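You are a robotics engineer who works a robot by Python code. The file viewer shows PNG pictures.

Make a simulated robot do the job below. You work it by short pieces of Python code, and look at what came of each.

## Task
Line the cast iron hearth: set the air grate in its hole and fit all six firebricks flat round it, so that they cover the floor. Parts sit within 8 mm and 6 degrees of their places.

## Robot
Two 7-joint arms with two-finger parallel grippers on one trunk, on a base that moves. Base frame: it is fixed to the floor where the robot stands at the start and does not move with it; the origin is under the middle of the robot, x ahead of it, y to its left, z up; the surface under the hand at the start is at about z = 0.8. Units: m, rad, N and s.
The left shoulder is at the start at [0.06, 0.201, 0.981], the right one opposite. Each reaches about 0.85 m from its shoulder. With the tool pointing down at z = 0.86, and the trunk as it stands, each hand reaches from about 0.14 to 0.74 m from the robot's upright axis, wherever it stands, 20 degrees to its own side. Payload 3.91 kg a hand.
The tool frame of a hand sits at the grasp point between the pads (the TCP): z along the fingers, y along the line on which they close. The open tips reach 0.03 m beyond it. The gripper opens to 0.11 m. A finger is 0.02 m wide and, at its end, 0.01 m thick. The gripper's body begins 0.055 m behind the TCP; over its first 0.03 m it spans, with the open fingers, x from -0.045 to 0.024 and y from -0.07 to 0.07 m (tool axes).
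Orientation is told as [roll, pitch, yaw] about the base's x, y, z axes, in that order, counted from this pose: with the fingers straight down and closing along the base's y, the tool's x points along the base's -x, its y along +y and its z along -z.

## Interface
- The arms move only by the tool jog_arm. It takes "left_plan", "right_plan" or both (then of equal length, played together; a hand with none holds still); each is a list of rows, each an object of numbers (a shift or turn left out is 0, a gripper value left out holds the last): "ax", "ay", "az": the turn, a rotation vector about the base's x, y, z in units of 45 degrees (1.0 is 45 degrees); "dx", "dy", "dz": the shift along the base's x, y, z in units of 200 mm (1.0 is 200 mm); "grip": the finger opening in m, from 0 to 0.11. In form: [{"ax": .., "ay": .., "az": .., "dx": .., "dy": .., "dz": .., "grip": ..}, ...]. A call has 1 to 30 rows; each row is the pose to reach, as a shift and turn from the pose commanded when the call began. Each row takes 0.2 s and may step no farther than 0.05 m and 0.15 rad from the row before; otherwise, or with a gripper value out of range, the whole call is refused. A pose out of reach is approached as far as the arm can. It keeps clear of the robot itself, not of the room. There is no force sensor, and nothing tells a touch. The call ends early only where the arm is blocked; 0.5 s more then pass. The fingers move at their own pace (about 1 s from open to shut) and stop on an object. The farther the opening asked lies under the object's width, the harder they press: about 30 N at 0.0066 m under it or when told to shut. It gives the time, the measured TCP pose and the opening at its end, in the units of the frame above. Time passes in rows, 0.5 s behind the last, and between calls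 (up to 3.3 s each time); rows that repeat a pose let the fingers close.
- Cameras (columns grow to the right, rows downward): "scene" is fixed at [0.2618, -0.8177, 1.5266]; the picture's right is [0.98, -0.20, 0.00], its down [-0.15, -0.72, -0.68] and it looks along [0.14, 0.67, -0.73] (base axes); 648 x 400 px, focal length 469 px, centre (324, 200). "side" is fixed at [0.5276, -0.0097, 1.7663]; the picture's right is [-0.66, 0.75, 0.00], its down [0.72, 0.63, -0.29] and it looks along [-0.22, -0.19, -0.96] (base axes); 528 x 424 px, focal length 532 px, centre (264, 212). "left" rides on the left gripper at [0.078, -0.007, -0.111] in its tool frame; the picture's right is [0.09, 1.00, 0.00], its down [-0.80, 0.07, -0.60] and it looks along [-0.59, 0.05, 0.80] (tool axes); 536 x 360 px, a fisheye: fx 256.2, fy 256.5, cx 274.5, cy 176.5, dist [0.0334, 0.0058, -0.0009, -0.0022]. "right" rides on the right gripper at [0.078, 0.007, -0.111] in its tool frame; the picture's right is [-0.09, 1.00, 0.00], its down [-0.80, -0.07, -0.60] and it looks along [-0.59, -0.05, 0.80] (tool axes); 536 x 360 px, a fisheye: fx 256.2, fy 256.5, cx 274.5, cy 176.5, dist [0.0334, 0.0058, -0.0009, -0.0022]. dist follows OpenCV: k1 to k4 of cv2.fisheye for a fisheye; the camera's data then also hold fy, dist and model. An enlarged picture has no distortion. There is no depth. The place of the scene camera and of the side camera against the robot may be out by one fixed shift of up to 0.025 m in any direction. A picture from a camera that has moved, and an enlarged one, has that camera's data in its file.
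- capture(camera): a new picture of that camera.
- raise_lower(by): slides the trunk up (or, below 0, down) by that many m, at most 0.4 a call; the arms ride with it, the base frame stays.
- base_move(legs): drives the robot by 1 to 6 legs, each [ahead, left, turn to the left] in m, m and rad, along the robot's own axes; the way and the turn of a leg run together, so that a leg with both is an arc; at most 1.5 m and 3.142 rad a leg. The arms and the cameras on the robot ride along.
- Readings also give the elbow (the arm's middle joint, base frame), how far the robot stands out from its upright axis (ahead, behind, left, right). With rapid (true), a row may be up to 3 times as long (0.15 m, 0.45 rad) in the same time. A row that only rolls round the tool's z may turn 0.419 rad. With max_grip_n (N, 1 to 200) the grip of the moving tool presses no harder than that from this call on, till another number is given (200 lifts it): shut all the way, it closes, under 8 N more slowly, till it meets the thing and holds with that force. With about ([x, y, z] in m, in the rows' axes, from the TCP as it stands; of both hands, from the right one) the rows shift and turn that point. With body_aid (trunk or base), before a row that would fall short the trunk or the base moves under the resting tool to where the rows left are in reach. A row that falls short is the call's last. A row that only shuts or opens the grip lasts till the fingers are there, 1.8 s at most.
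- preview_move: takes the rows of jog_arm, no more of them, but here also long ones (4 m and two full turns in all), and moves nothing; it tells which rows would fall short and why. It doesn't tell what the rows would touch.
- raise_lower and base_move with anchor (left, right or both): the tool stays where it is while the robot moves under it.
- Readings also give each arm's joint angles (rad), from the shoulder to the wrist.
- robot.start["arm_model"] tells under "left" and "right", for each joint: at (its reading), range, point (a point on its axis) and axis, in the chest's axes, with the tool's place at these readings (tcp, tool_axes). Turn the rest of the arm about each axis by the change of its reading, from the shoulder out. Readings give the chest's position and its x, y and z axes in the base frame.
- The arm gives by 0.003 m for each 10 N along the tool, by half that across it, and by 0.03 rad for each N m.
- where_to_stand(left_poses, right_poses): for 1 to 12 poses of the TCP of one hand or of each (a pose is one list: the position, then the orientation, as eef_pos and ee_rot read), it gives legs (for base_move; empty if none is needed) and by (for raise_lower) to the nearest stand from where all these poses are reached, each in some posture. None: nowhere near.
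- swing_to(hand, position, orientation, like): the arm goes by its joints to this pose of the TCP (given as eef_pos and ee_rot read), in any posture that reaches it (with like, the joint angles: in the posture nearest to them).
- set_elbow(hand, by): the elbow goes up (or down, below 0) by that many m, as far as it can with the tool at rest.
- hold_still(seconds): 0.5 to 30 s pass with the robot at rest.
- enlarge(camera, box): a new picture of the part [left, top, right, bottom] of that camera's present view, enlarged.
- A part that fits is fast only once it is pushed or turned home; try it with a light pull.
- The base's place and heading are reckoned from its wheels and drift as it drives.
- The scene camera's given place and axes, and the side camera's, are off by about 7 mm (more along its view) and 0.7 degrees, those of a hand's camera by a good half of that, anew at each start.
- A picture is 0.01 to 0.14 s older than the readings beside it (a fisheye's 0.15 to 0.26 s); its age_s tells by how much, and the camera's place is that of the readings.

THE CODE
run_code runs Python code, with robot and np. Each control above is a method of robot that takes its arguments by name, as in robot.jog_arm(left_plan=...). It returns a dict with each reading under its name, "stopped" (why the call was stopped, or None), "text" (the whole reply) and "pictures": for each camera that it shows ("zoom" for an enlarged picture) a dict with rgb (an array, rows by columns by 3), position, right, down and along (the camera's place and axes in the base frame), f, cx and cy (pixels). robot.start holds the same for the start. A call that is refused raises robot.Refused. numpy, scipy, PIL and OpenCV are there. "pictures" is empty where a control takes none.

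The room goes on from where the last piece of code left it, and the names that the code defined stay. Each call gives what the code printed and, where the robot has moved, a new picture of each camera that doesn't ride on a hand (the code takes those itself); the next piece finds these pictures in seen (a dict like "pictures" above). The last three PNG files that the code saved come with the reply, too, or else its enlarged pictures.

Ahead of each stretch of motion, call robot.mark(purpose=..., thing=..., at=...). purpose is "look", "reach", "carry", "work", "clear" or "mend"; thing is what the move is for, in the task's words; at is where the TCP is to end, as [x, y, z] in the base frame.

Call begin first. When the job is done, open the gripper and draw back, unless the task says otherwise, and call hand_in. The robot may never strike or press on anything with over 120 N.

Request:
begin()

```text
The code runs in /workdir/runs/start0.
time_s: 0.0
left_eef_pos: [0.4465, -0.0109, 1.0478]
left_ee_rot: [0.001, 0.002, 0.0]
left_finger_gap: 0.1101
left_joint angles: [-0.695, 0.586, -0.07, 1.307, -0.243, 1.464, 0.682]
left_elbow: [0.2039, 0.1864, 1.288]
right_eef_pos: [0.2995, -0.3861, 1.1286]
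right_ee_rot: [0.002, 0.001, -0.001]
right_finger_gap: 0.1098
right_joint angles: [-0.244, -0.201, -0.353, 1.552, -0.422, 1.724, -0.18]
right_elbow: [-0.0065, -0.3285, 1.2863]
trunk travel left (down, up): [-0.425, 0.165]
robot x, y, heading: [0.0016, -0.0014, -0.002]
stands out: [0.498, 0.287, 0.298, 0.457]
chest position: [0.0009, -0.0009, 0.9821]
chest axes: [[1.0, 0.0, -0.0012], [0.0, 1.0, 0.0009], [0.0012, -0.0009, 1.0]]
at 0 s; pictures: scene, side
```

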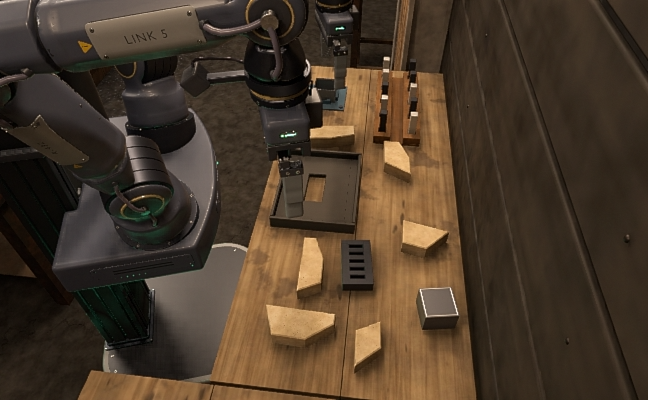

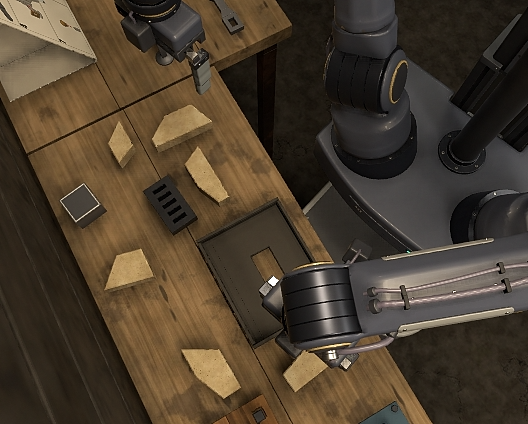

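```python
import numpy as np, cv2, os
from PIL import Image
print(robot.start.keys())
for k,v in robot.start['pictures'].items():
    print(k,{a:b for a,b in v.items() if a!='rgb'})
print(robot.start['arm_model'])
print([m for m in dir(robot) if not m.startswith('_')])
l=robot.capture(camera='left'); r=robot.capture(camera='right')
for c in (l,r):
    for k,v in c['pictures'].items():
        print(k,{a:b for a,b in v.items() if a!='rgb'})
L0=l['pictures']['left']; R0=r['pictures']['right']
Image.fromarray(L0['rgb']).resize((1072,720),Image.LANCZOS).save('l0.png')
Image.fromarray(R0['rgb']).resize((1072,720),Image.LANCZOS).save('r0.png')
```

```text
dict_keys(['stopped', 'text', 'time_s', 'left_eef_pos', 'left_ee_rot', 'left_finger_gap', 'left_joint angles', 'left_elbow', 'right_eef_pos', 'right_ee_rot', 'right_finger_gap', 'right_joint angles', 'right_elbow', 'trunk travel left (down, up)', 'robot x, y, heading', 'stands out', 'chest position', 'chest axes', 'pictures', 'arm_model'])
scene {'position': array([ 0.2618, -0.8177,  1.5266]), 'right': array([ 0.9794, -0.2018,  0.    ]), 'down': array([-0.1482, -0.7191, -0.6789]), 'along': array([ 0.137 ,  0.665 , -0.7342]), 'f': 469.4, 'cx': 324.0, 'cy': 200.0, 'age_s': 0.023}
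right {'position': array([ 0.2214, -0.3792,  1.2401]), 'right': array([0.0888, 0.996 , 0.0026]), 'down': array([ 0.8011, -0.073 ,  0.594 ]), 'along': array([ 0.5918, -0.0507, -0.8045]), 'f': 256.2, 'cx': 274.5, 'cy': 176.5, 'fy': 256.5, 'dist': array([ 0.0334,  0.0058, -0.0009, -0.0022]), 'model': 'fisheye', 'age_s': 0.187}
left {'position': array([ 0.3676, -0.0178,  1.1599]), 'right': array([-8.770e-02,  9.961e-01,  9.000e-04]), 'down': array([0.8018, 0.07  , 0.5934]), 'along': array([ 0.5912,  0.0528, -0.8049]), 'f': 256.2, 'cx': 274.5, 'cy': 176.5, 'fy': 256.5, 'dist': array([ 0.0334,  0.0058, -0.0009, -0.0022]), 'model': 'fisheye', 'age_s': 0.182}
side {'position': array([ 0.5276, -0.0097,  1.7663]), 'right': array([-0.6631,  0.7485,  0.    ]), 'down': array([ 0.7157,  0.6341, -0.2927]), 'along': array([-0.2191, -0.1941, -0.9562]), 'f': 532.4, 'cx': 264.0, 'cy': 212.0, 'age_s': 0.033}
{'left': {'at': [-0.69412, 0.58556, -0.07051, 1.30725, -0.24312, 1.46398, 0.68312], 'range': [[-2.25147, 2.25147], [-1.46608, 2.05949], [-2.56563, 2.56563], [0.03491, 2.6529], [-2.86234, 2.86234], [-2.00713, 2.00713], [-3.00197, 3.00197]], 'point': [[0.059, 0.147, -0.151], [0.0588, 0.2023, 0.0001], [0.1018, 0.1977, 0.0918], [0.202, 0.1869, 0.3059], [0.279, 0.1242, 0.2954], [0.4426, -0.009, 0.2732], [0.4427, -0.009, 0.2032]], 'axis': [[-0.0012, 0.3438, 0.9391], [0.6401, 0.7218, -0.2634], [-0.4237, 0.0455, -0.9047], [0.5933, 0.7687, -0.2391], [-0.7712, 0.6279, 0.1049], [0.6314, 0.7755, 0.0003], [-0.0016, 0.0009, 1.0]], 'slides': [False, False, False, False, False, False, False], 'tcp': [0.4429, -0.0092, 0.0682], 'tool_axes': [[-1.0, 0.0001, -0.0016], [0.0001, 1.0, -0.0009], [0.0016, -0.0009, -1.0]]}, 'right': {'at': [-0.2447, -0.20019, -0.35325, 1.5523, -0.42202, 1.72456, -0.17994], 'range':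 [[-2.25147, 2.25147], [-1.46608, 2.05949], [-2.56563, 2.56563], [0.03491, 2.6529], [-2.86234, 2.86234], [-2.00713, 2.00713], [-3.00197, 3.00197]], 'point': [[0.059, -0.1455, -0.1508], [0.0588, -0.2005, 0.0005], [0.0391, -0.2391, 0.0922], [-0.0068, -0.3291, 0.3061], [0.0902, -0.3468, 0.3216], [0.2965, -0.3843, 0.3544], [0.2966, -0.3843, 0.2844]], 'axis': [[0.0012, 0.342, -0.9397], [-0.2427, 0.9117, 0.3316], [-0.1941, -0.3805, 0.9042], [0.1011, 0.9091, 0.4042], [0.972, -0.1769, 0.1547], [0.1791, 0.9838, -0.0004], [0.0014, -0.0007, -1.0]], 'slides': [False, False, False, False, False, False, False], 'tcp': [0.2968, -0.3844, 0.1494], 'tool_axes': [[-1.0, 0.0002, -0.0014], [0.0002, 1.0, -0.0007], [0.0014, -0.0007, -1.0]]}}
['Refused', 'start']
left {'position': array([ 0.3676, -0.0178,  1.1599]), 'right': array([-8.770e-02,  9.961e-01,  9.000e-04]), 'down': array([0.8018, 0.07  , 0.5934]), 'along': array([ 0.5912,  0.0528, -0.8049]), 'f': 256.2, 'cx': 274.5, 'cy': 176.5, 'fy': 256.5, 'dist': array([ 0.0334,  0.0058, -0.0009, -0.0022]), 'model': 'fisheye', 'age_s': 0.182}
right {'position': array([ 0.2214, -0.3792,  1.2401]), 'right': array([0.0888, 0.996 , 0.0026]), 'down': array([ 0.8011, -0.073 ,  0.594 ]), 'along': array([ 0.5918, -0.0507, -0.8045]), 'f': 256.2, 'cx': 274.5, 'cy': 176.5, 'fy': 256.5, 'dist': array([ 0.0334,  0.0058, -0.0009, -0.0022]), 'model': 'fisheye', 'age_s': 0.187}
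at 0 s; pictures: l0.png, r0.png
```

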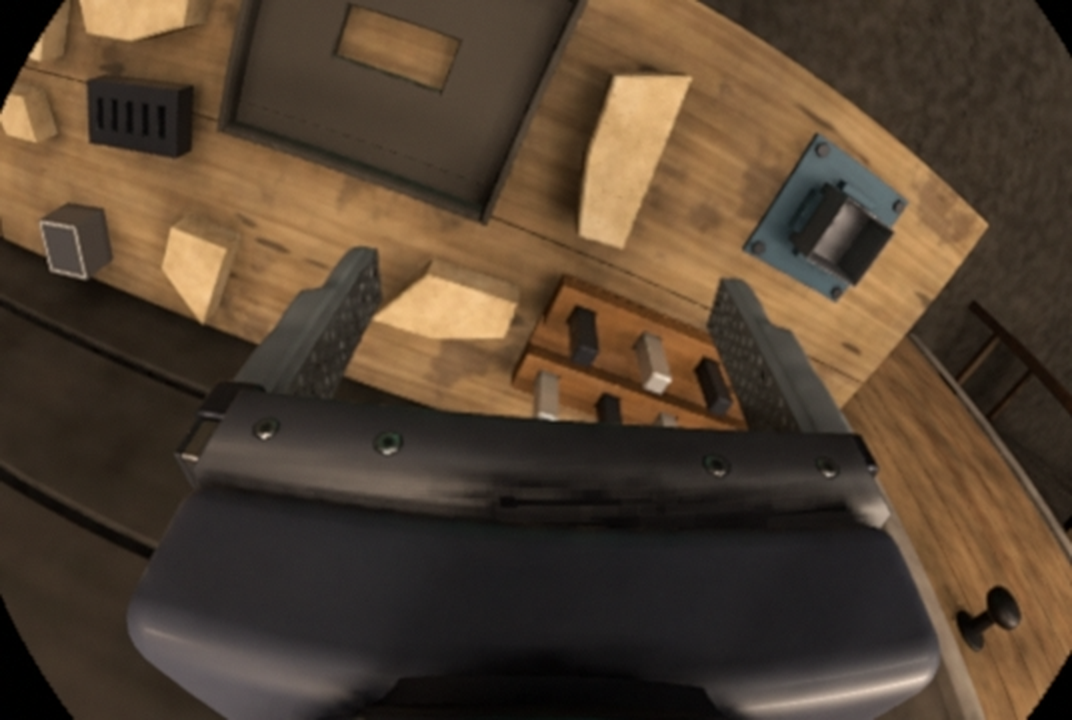

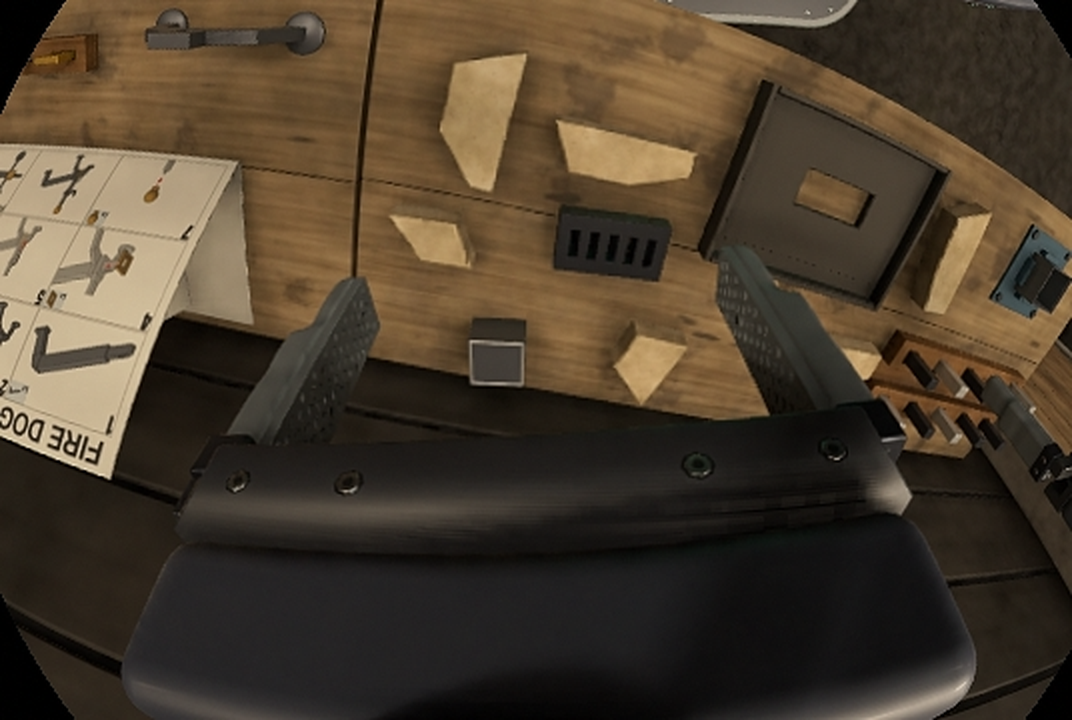

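```python
def enl(cam,box,name=None):
    r=robot.enlarge(camera=cam,box=box)
    p=r['pictures']['zoom']
    if name: Image.fromarray(p['rgb']).save(name)
    return p
Z={}
Z['side_h']=enl('side',[180,180,340,360],'a.png')
Z['scene_h']=enl('scene',[255,135,385,245],'b.png')
Z['side_b']=enl('side',[90,90,250,250],'c.png')
for k,v in Z.items(): print(k,v['rgb'].shape,{a:b for a,b in v.items() if a!='rgb'})
```

```text
side_h (424, 528, 3) {'position': array([ 0.5276, -0.0097,  1.7663]), 'right': array([-0.6631,  0.7485,  0.    ]), 'down': array([ 0.7157,  0.6341, -0.2927]), 'along': array([-0.2191, -0.1941, -0.9562]), 'f': 1254.2, 'cx': 273.4, 'cy': 75.4, 'age_s': 0.033}
scene_h (400, 648, 3) {'position': array([ 0.2618, -0.8177,  1.5266]), 'right': array([ 0.9794, -0.2018,  0.    ]), 'down': array([-0.1482, -0.7191, -0.6789]), 'along': array([ 0.137 ,  0.665 , -0.7342]), 'f': 1707.0, 'cx': 338.5, 'cy': 236.4, 'age_s': 0.023}
side_b (424, 528, 3) {'position': array([ 0.5276, -0.0097,  1.7663]), 'right': array([-0.6631,  0.7485,  0.    ]), 'down': array([ 0.7157,  0.6341, -0.2927]), 'along': array([-0.2191, -0.1941, -0.9562]), 'f': 1411.0, 'cx': 513.1, 'cy': 323.3, 'age_s': 0.033}
at 0 s; pictures: a.png, b.png, c.png
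```

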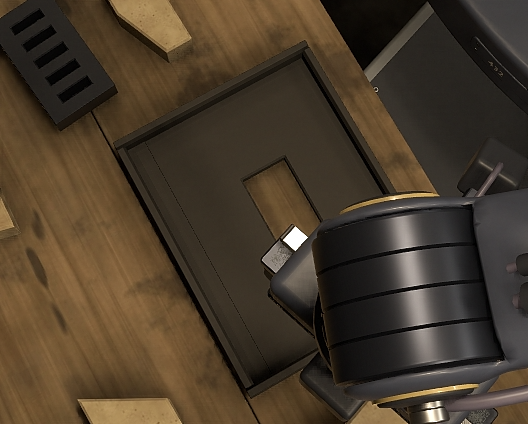

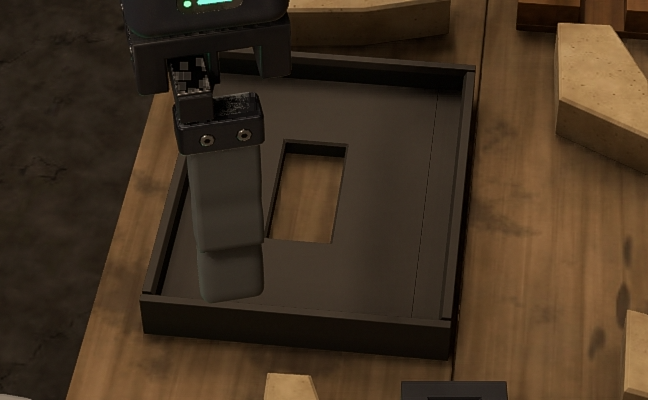

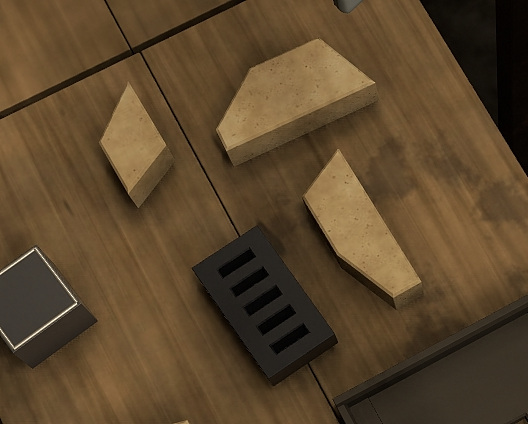

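```python
def enl_c(cam,cx,cy,w,name=None,scale=2):
    asp={'side':424/528,'scene':400/648}.get(cam,360/536)
    h=w*asp
    p=enl(cam,[cx-w/2,cy-h/2,cx+w/2,cy+h/2])
    if name:
        im=Image.fromarray(p['rgb']); im=im.resize((im.width*scale,im.height*scale),Image.LANCZOS); im.save(name)
    return p
Z['side_A']=enl_c('side',181,128,88,'a.png')
Z['side_B']=enl_c('side',207,176,88,'b.png')
Z['side_C']=enl_c('side',122,145,88,'c.png')
for k in ['side_A','side_B','side_C']: print(k,{a:b for a,b in Z[k].items() if a in('f','cx','cy')})
```

```text
side_A {'f': 3194.7, 'cx': 762.0, 'cy': 716.0}
side_B {'f': 3194.7, 'cx': 606.0, 'cy': 428.0}
side_C {'f': 3194.7, 'cx': 1116.0, 'cy': 614.0}
at 0 s; pictures: a.png, b.png, c.png
```

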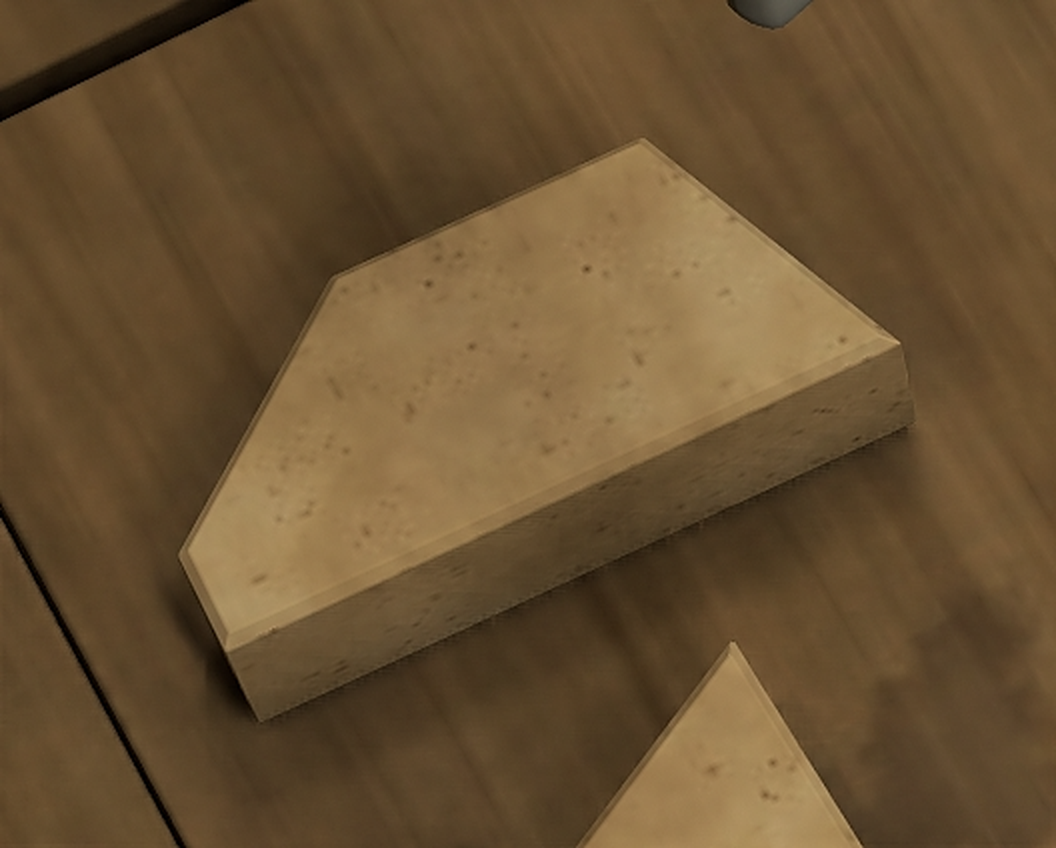

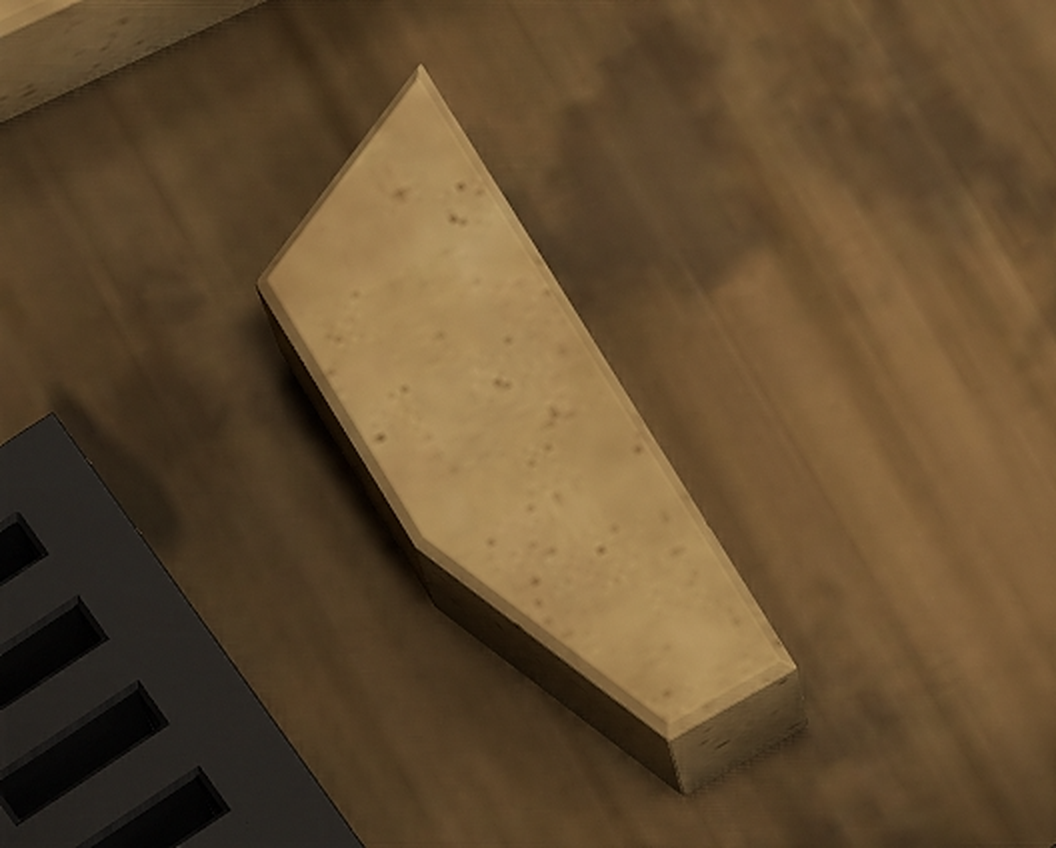

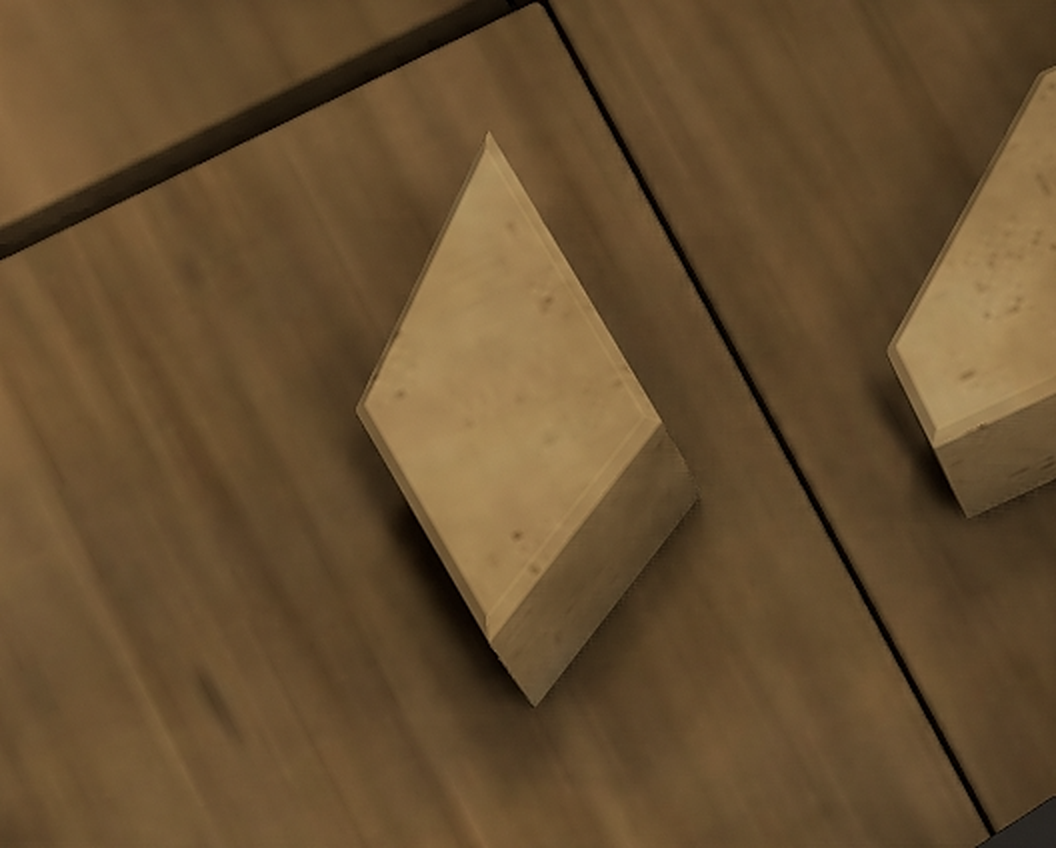

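```python
Z['side_D']=enl_c('side',129,271,88,'a.png')
Z['side_E']=enl_c('side',211,372,88,'b.png')
Z['side_G']=enl_c('side',170,205,88,'c.png')
for k in ['side_D','side_E','side_G']: print(k,{a:b for a,b in Z[k].items() if a in('f','cx','cy')})
```

```text
side_D {'f': 3194.7, 'cx': 1074.0, 'cy': -142.0}
side_E {'f': 3194.7, 'cx': 582.0, 'cy': -748.0}
side_G {'f': 3194.7, 'cx': 828.0, 'cy': 254.0}
at 0 s; pictures: a.png, b.png, c.png
```

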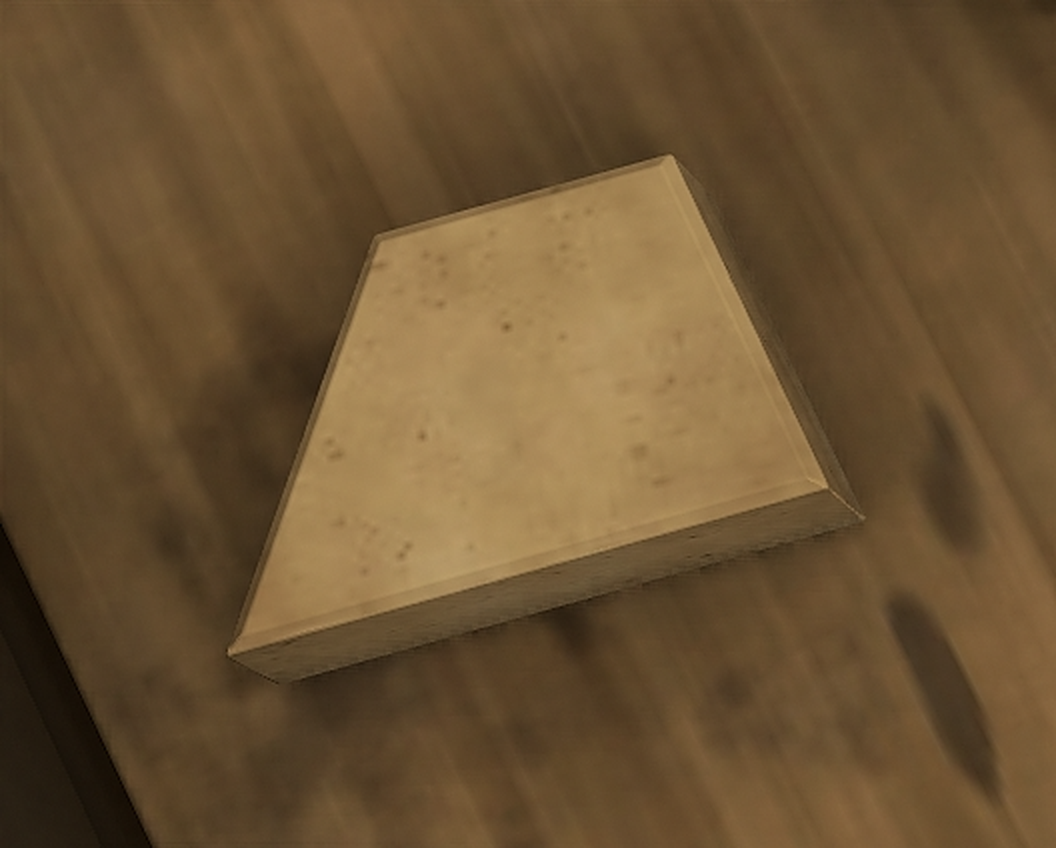

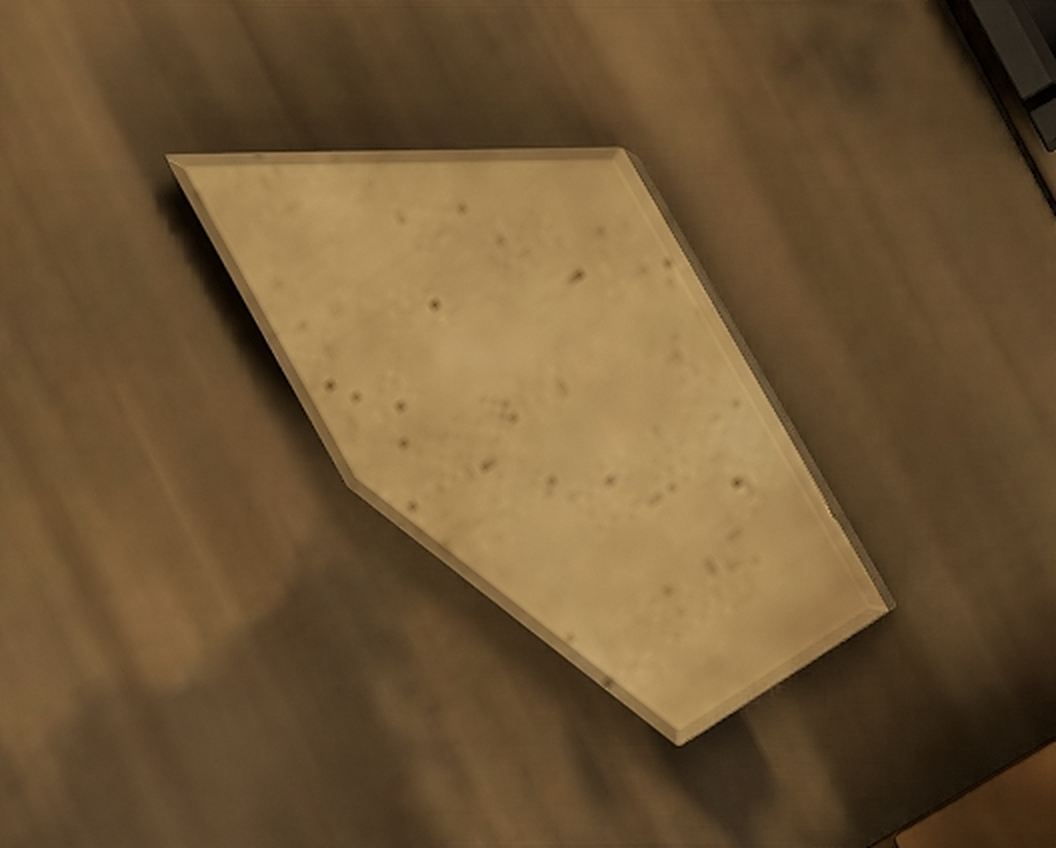

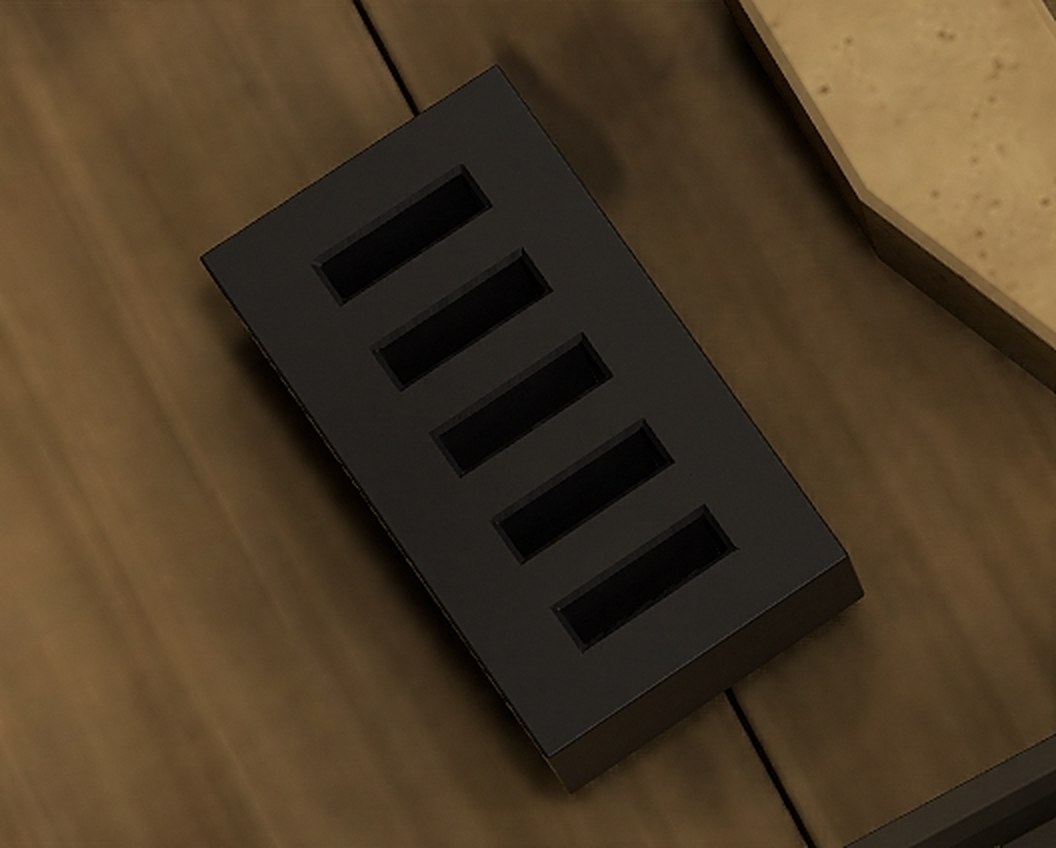

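```python
Z['side_F']=enl_c('side',310,368,88,'a.png')
Z['side_H1']=enl_c('side',250,235,120,'b.png')
Z['side_H2']=enl_c('side',255,305,120,'c.png')
for k in ['side_F','side_H1','side_H2']: print(k,{a:b for a,b in Z[k].items() if a in('f','cx','cy')})
```

```text
side_F {'f': 3194.7, 'cx': -12.0, 'cy': -724.0}
side_H1 {'f': 2341.9, 'cx': 325.6, 'cy': 110.8}
side_H2 {'f': 2341.9, 'cx': 303.6, 'cy': -197.0}
at 0 s; pictures: a.png, b.png, c.png
```

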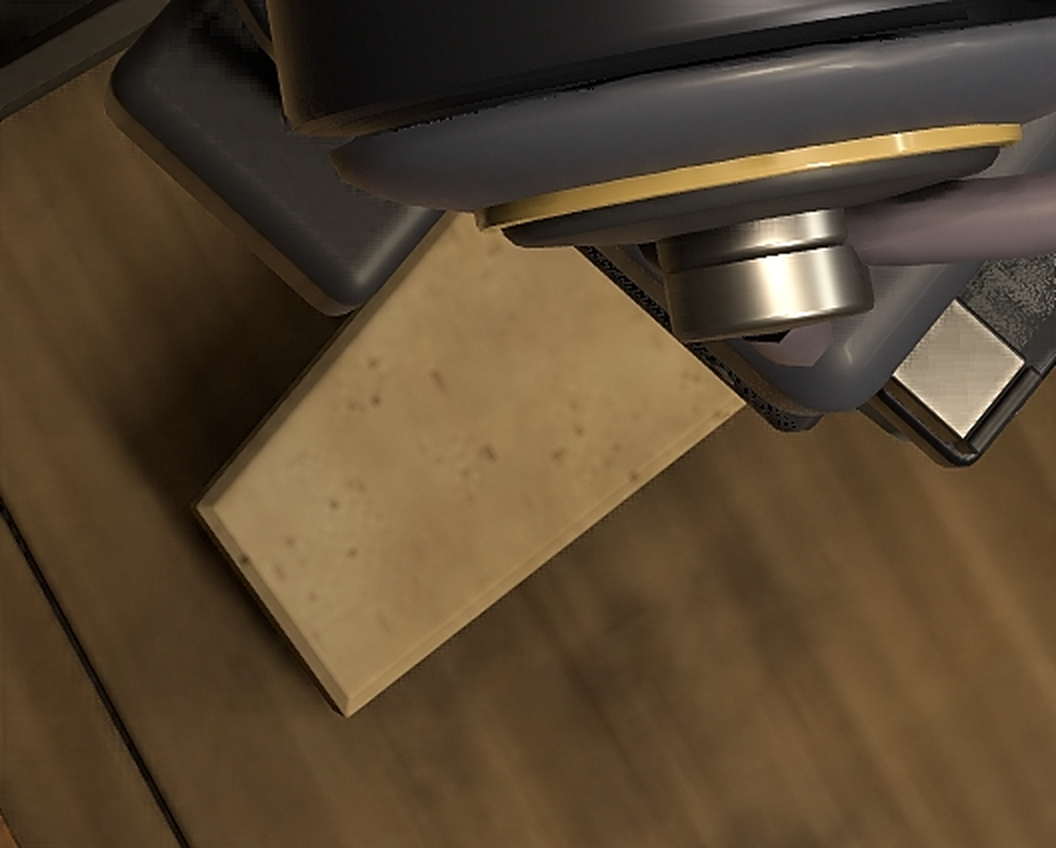

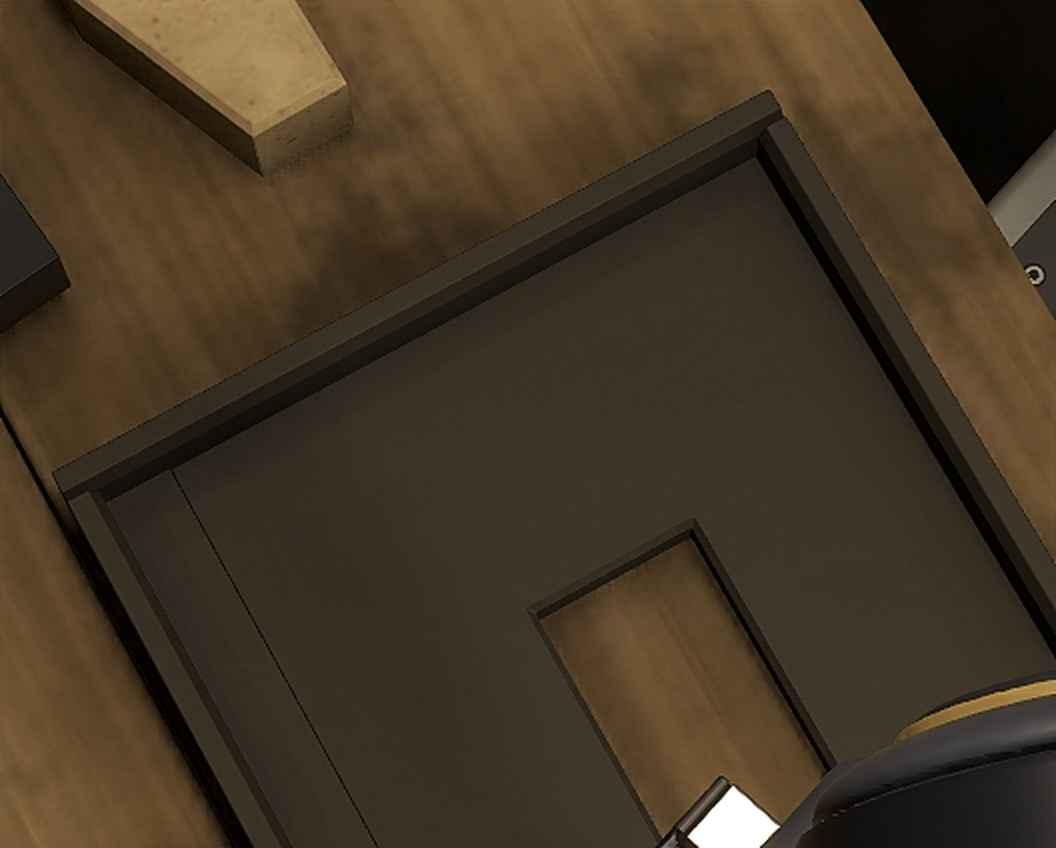

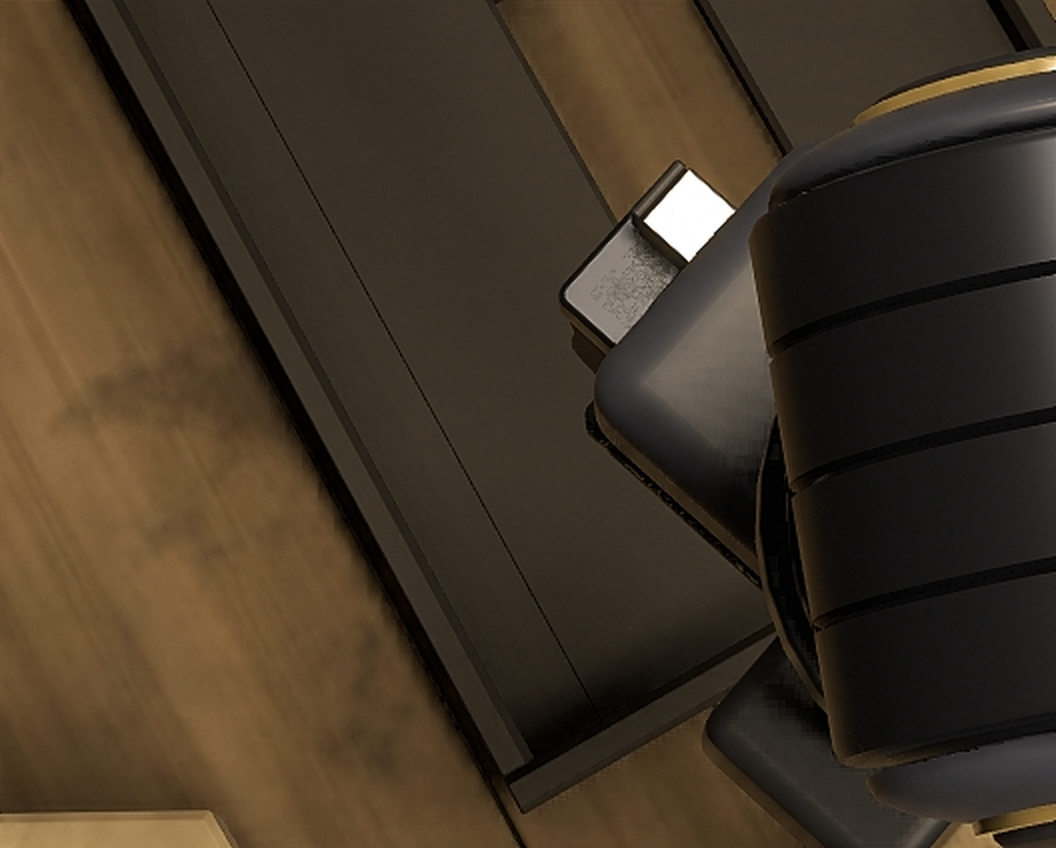

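```python
Z['scene_A']=enl_c('scene',302,325,108,'a.png')
Z['scene_BG']=enl_c('scene',335,266,120,'b.png')
Z['scene_C']=enl_c('scene',368,346,108,'c.png')
for k in ['scene_A','scene_BG','scene_C']: print(k,{a:b for a,b in Z[k].items() if a in('f','cx','cy')})
```

```text
scene_A {'f': 2816.6, 'cx': 456.0, 'cy': -550.0}
scene_BG {'f': 2534.9, 'cx': 264.6, 'cy': -156.4}
scene_C {'f': 2816.6, 'cx': 60.0, 'cy': -676.0}
at 0 s; pictures: a.png, b.png, c.png
```

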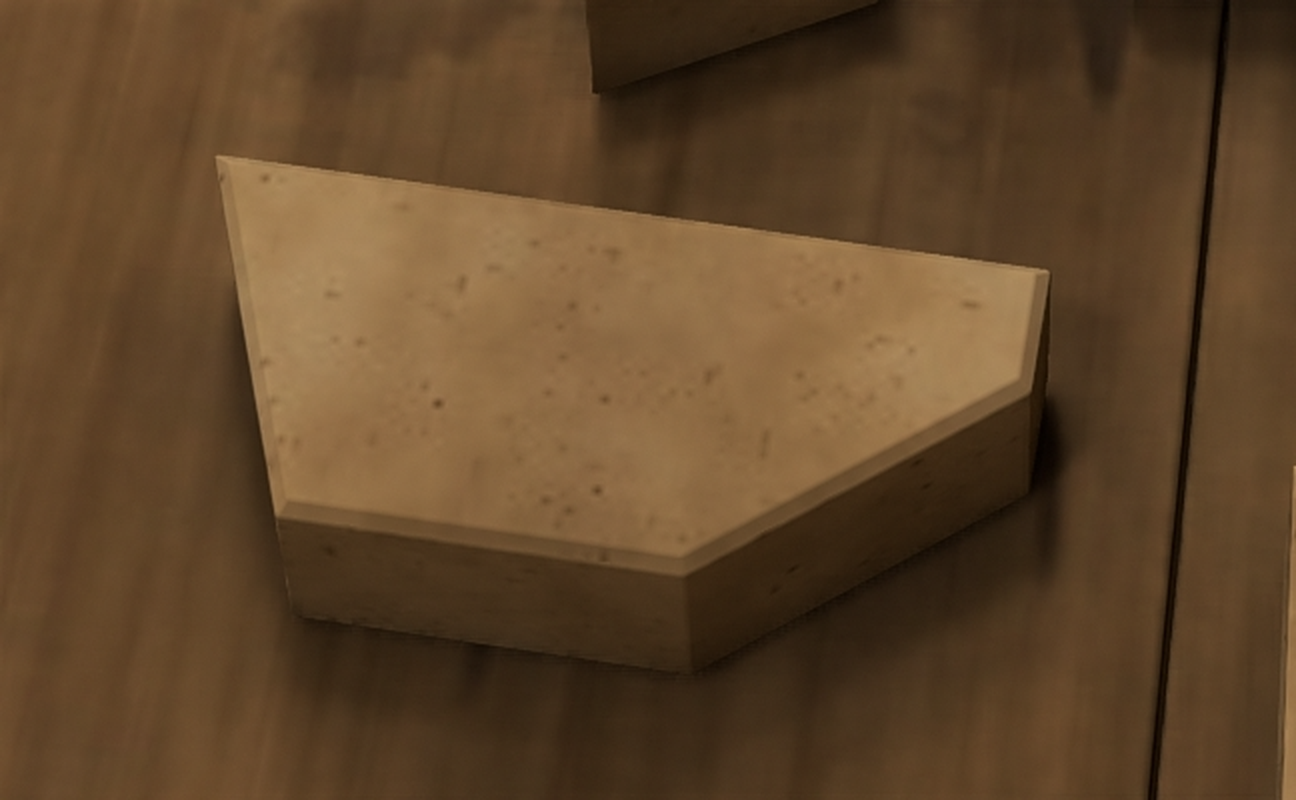

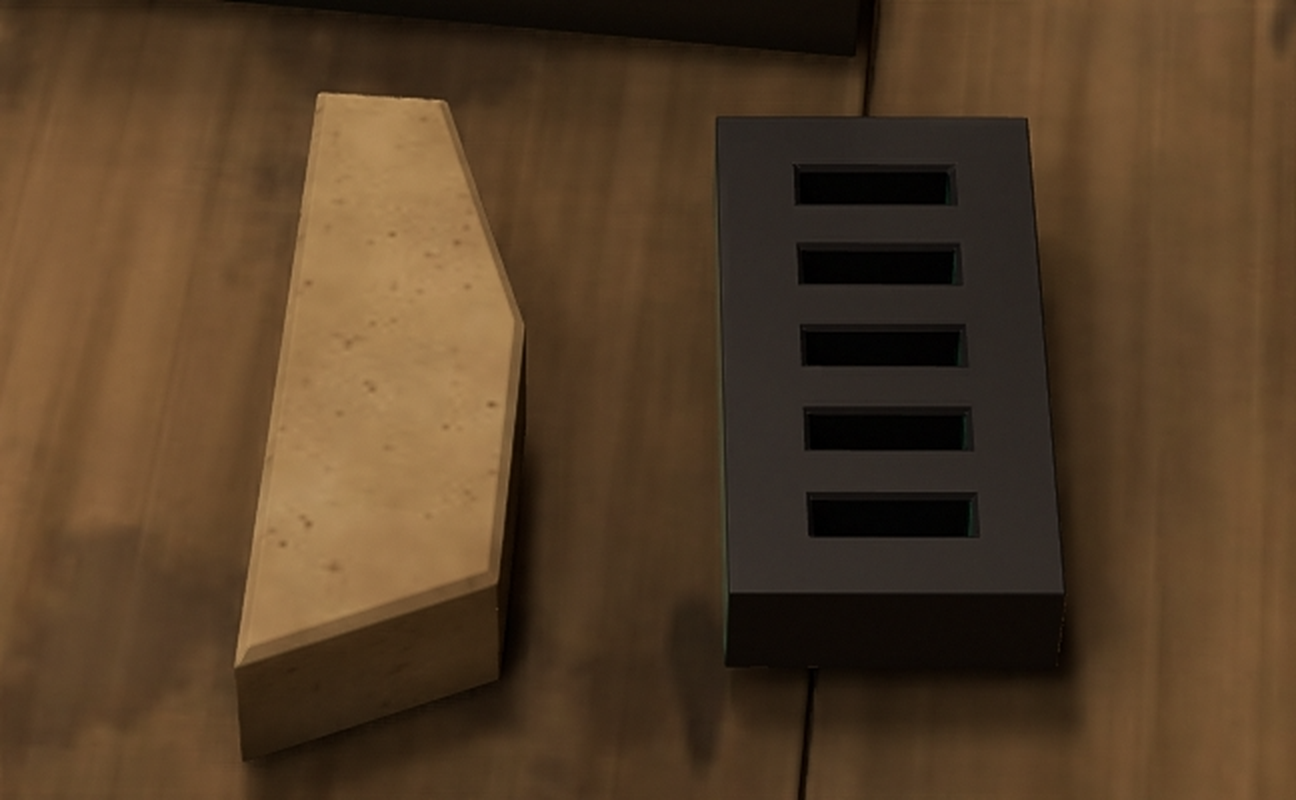

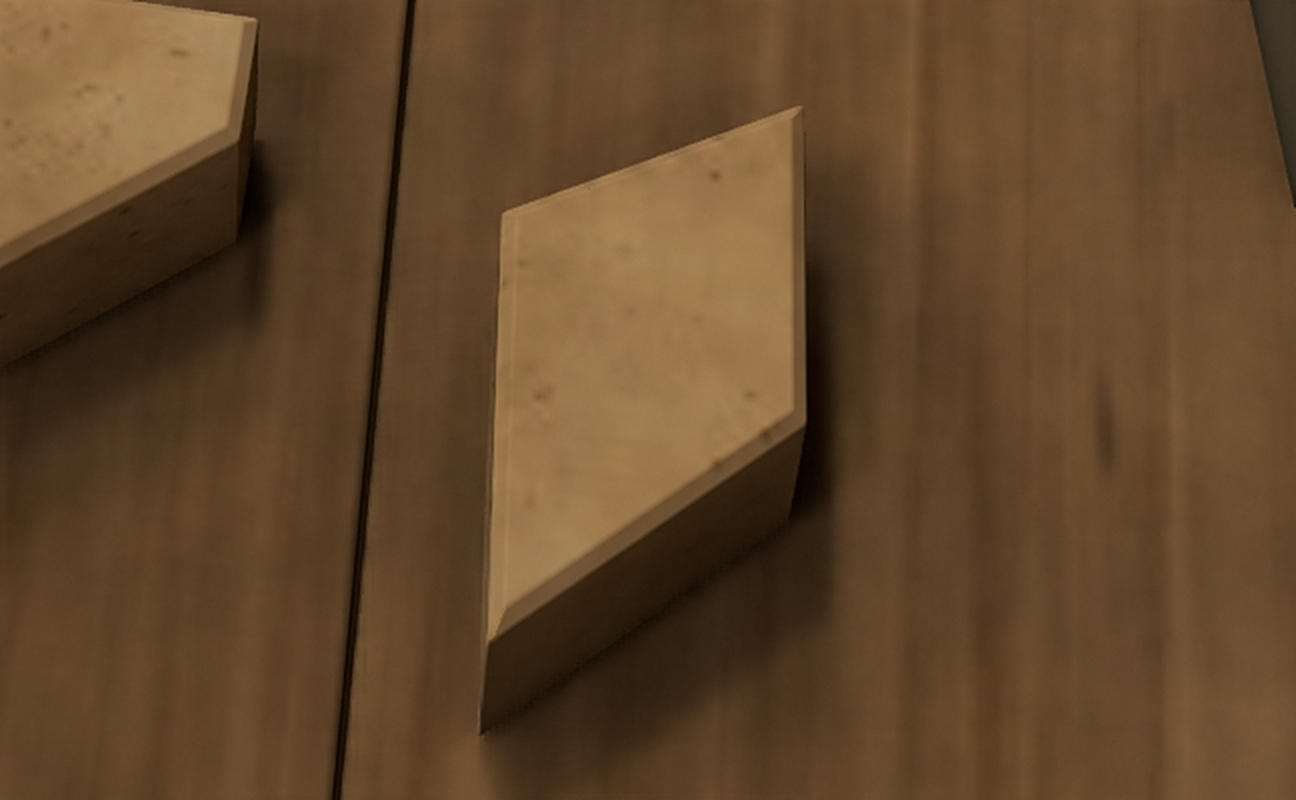

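```python
Z['scene_D']=enl_c('scene',424,238,108,'a.png')
Z['scene_EF']=enl_c('scene',365,150,130,'b.png')
Z['scene_H']=enl_c('scene',317,192,140,'c.png')
for k in ['scene_D','scene_EF','scene_H']: print(k,{a:b for a,b in Z[k].items() if a in('f','cx','cy')})
```

```text
scene_D {'f': 2816.6, 'cx': -276.0, 'cy': -28.0}
scene_EF {'f': 2339.9, 'cx': 119.6, 'cy': 449.2}
scene_H {'f': 2172.8, 'cx': 356.4, 'cy': 237.0}
at 0 s; pictures: a.png, b.png, c.png
```

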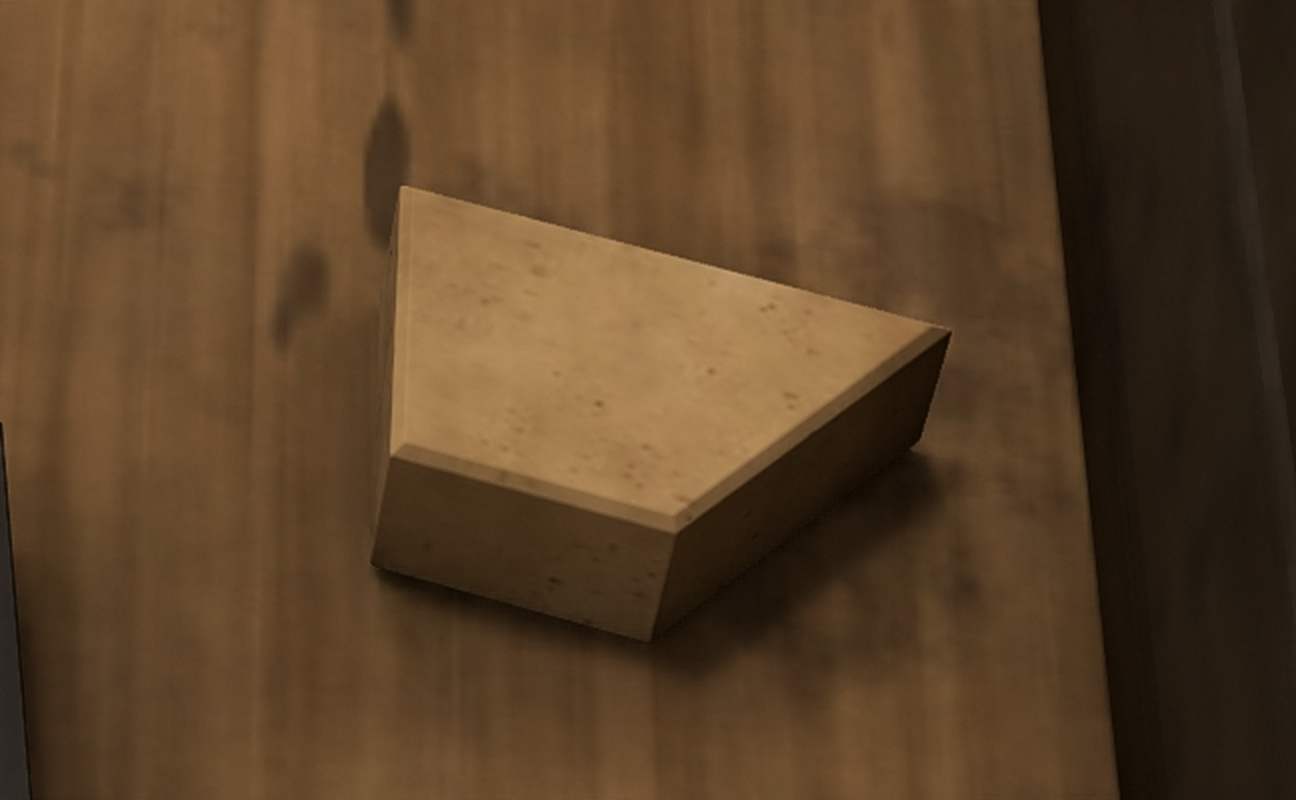

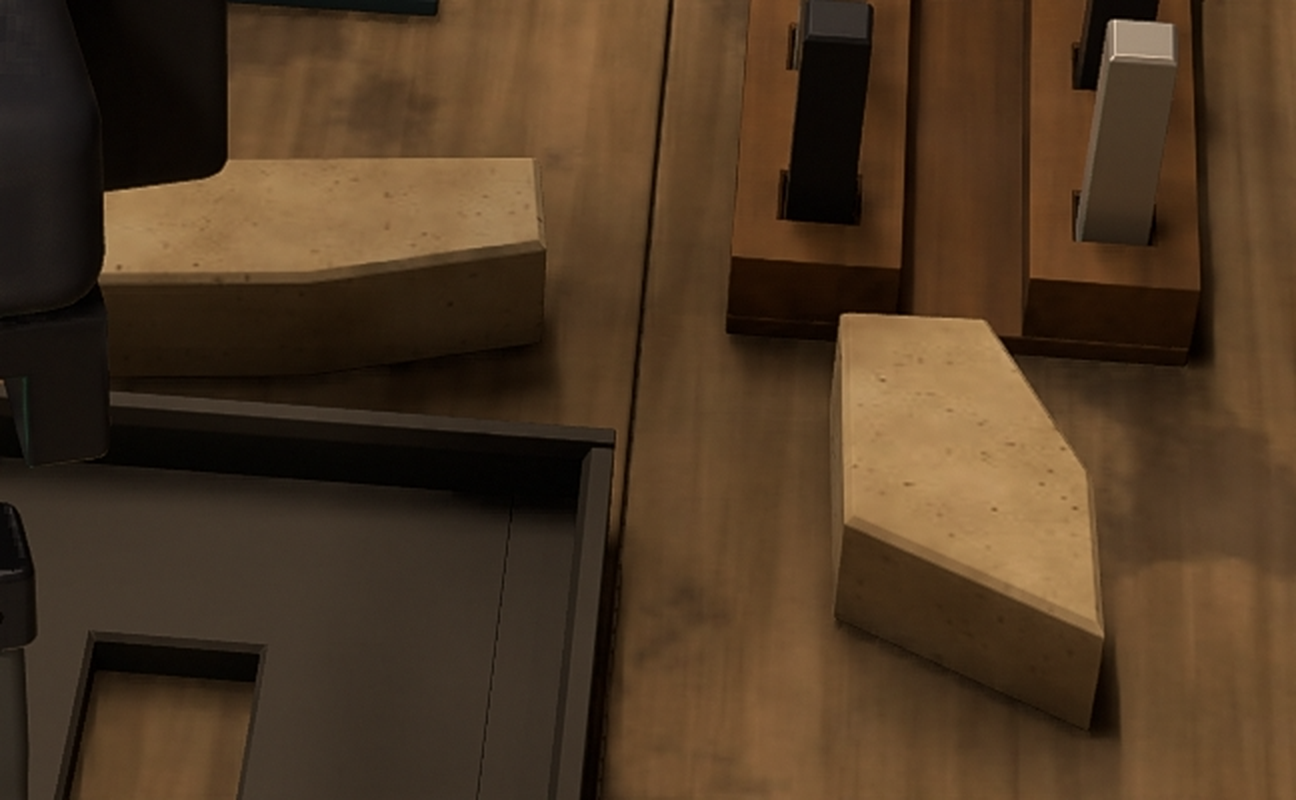

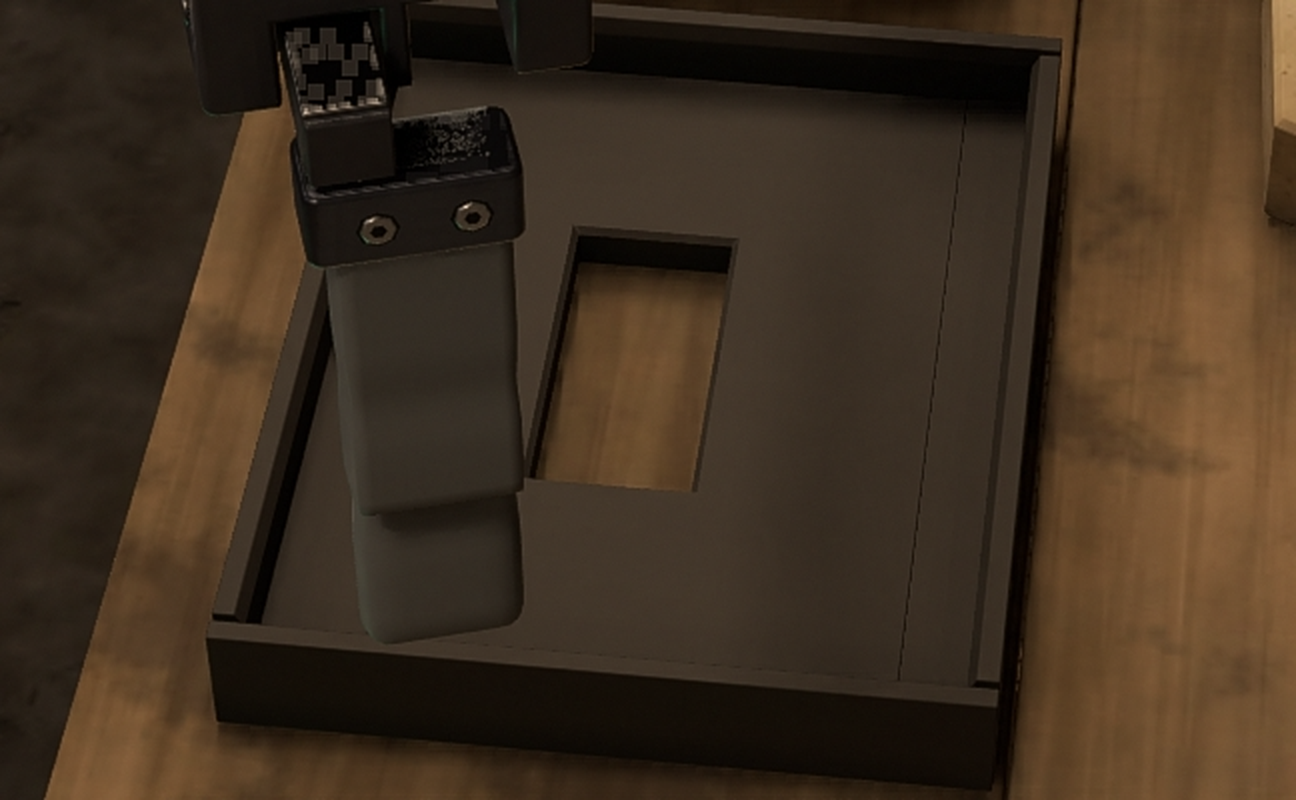

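```python
Z['left_F']=enl_c('left',315,80,150,'a.png')
Z['left_H']=enl_c('left',200,62,200,'b.png')
Z['left_E']=enl_c('left',220,150,120,'c.png')
for k in ['left_F','left_H','left_E']: print(k,{a:b for a,b in Z[k].items() if a!='rgb'})
```

```text
Traceback (most recent call last):
  File "code8", line 2, in <module>
    Z['left_H']=enl_c('left',200,62,200,'b.png')
                ~~~~~^^^^^^^^^^^^^^^^^^^^^^^^^^^
  File "code3", line 4, in enl_c
    p=enl(cam,[cx-w/2,cy-h/2,cx+w/2,cy+h/2])
  File "code2", line 2, in enl
    r=robot.enlarge(camera=cam,box=box)
Refused: -5.164179104477611 is not a number from 0 to 360
at 0 s; pictures: a.png
```

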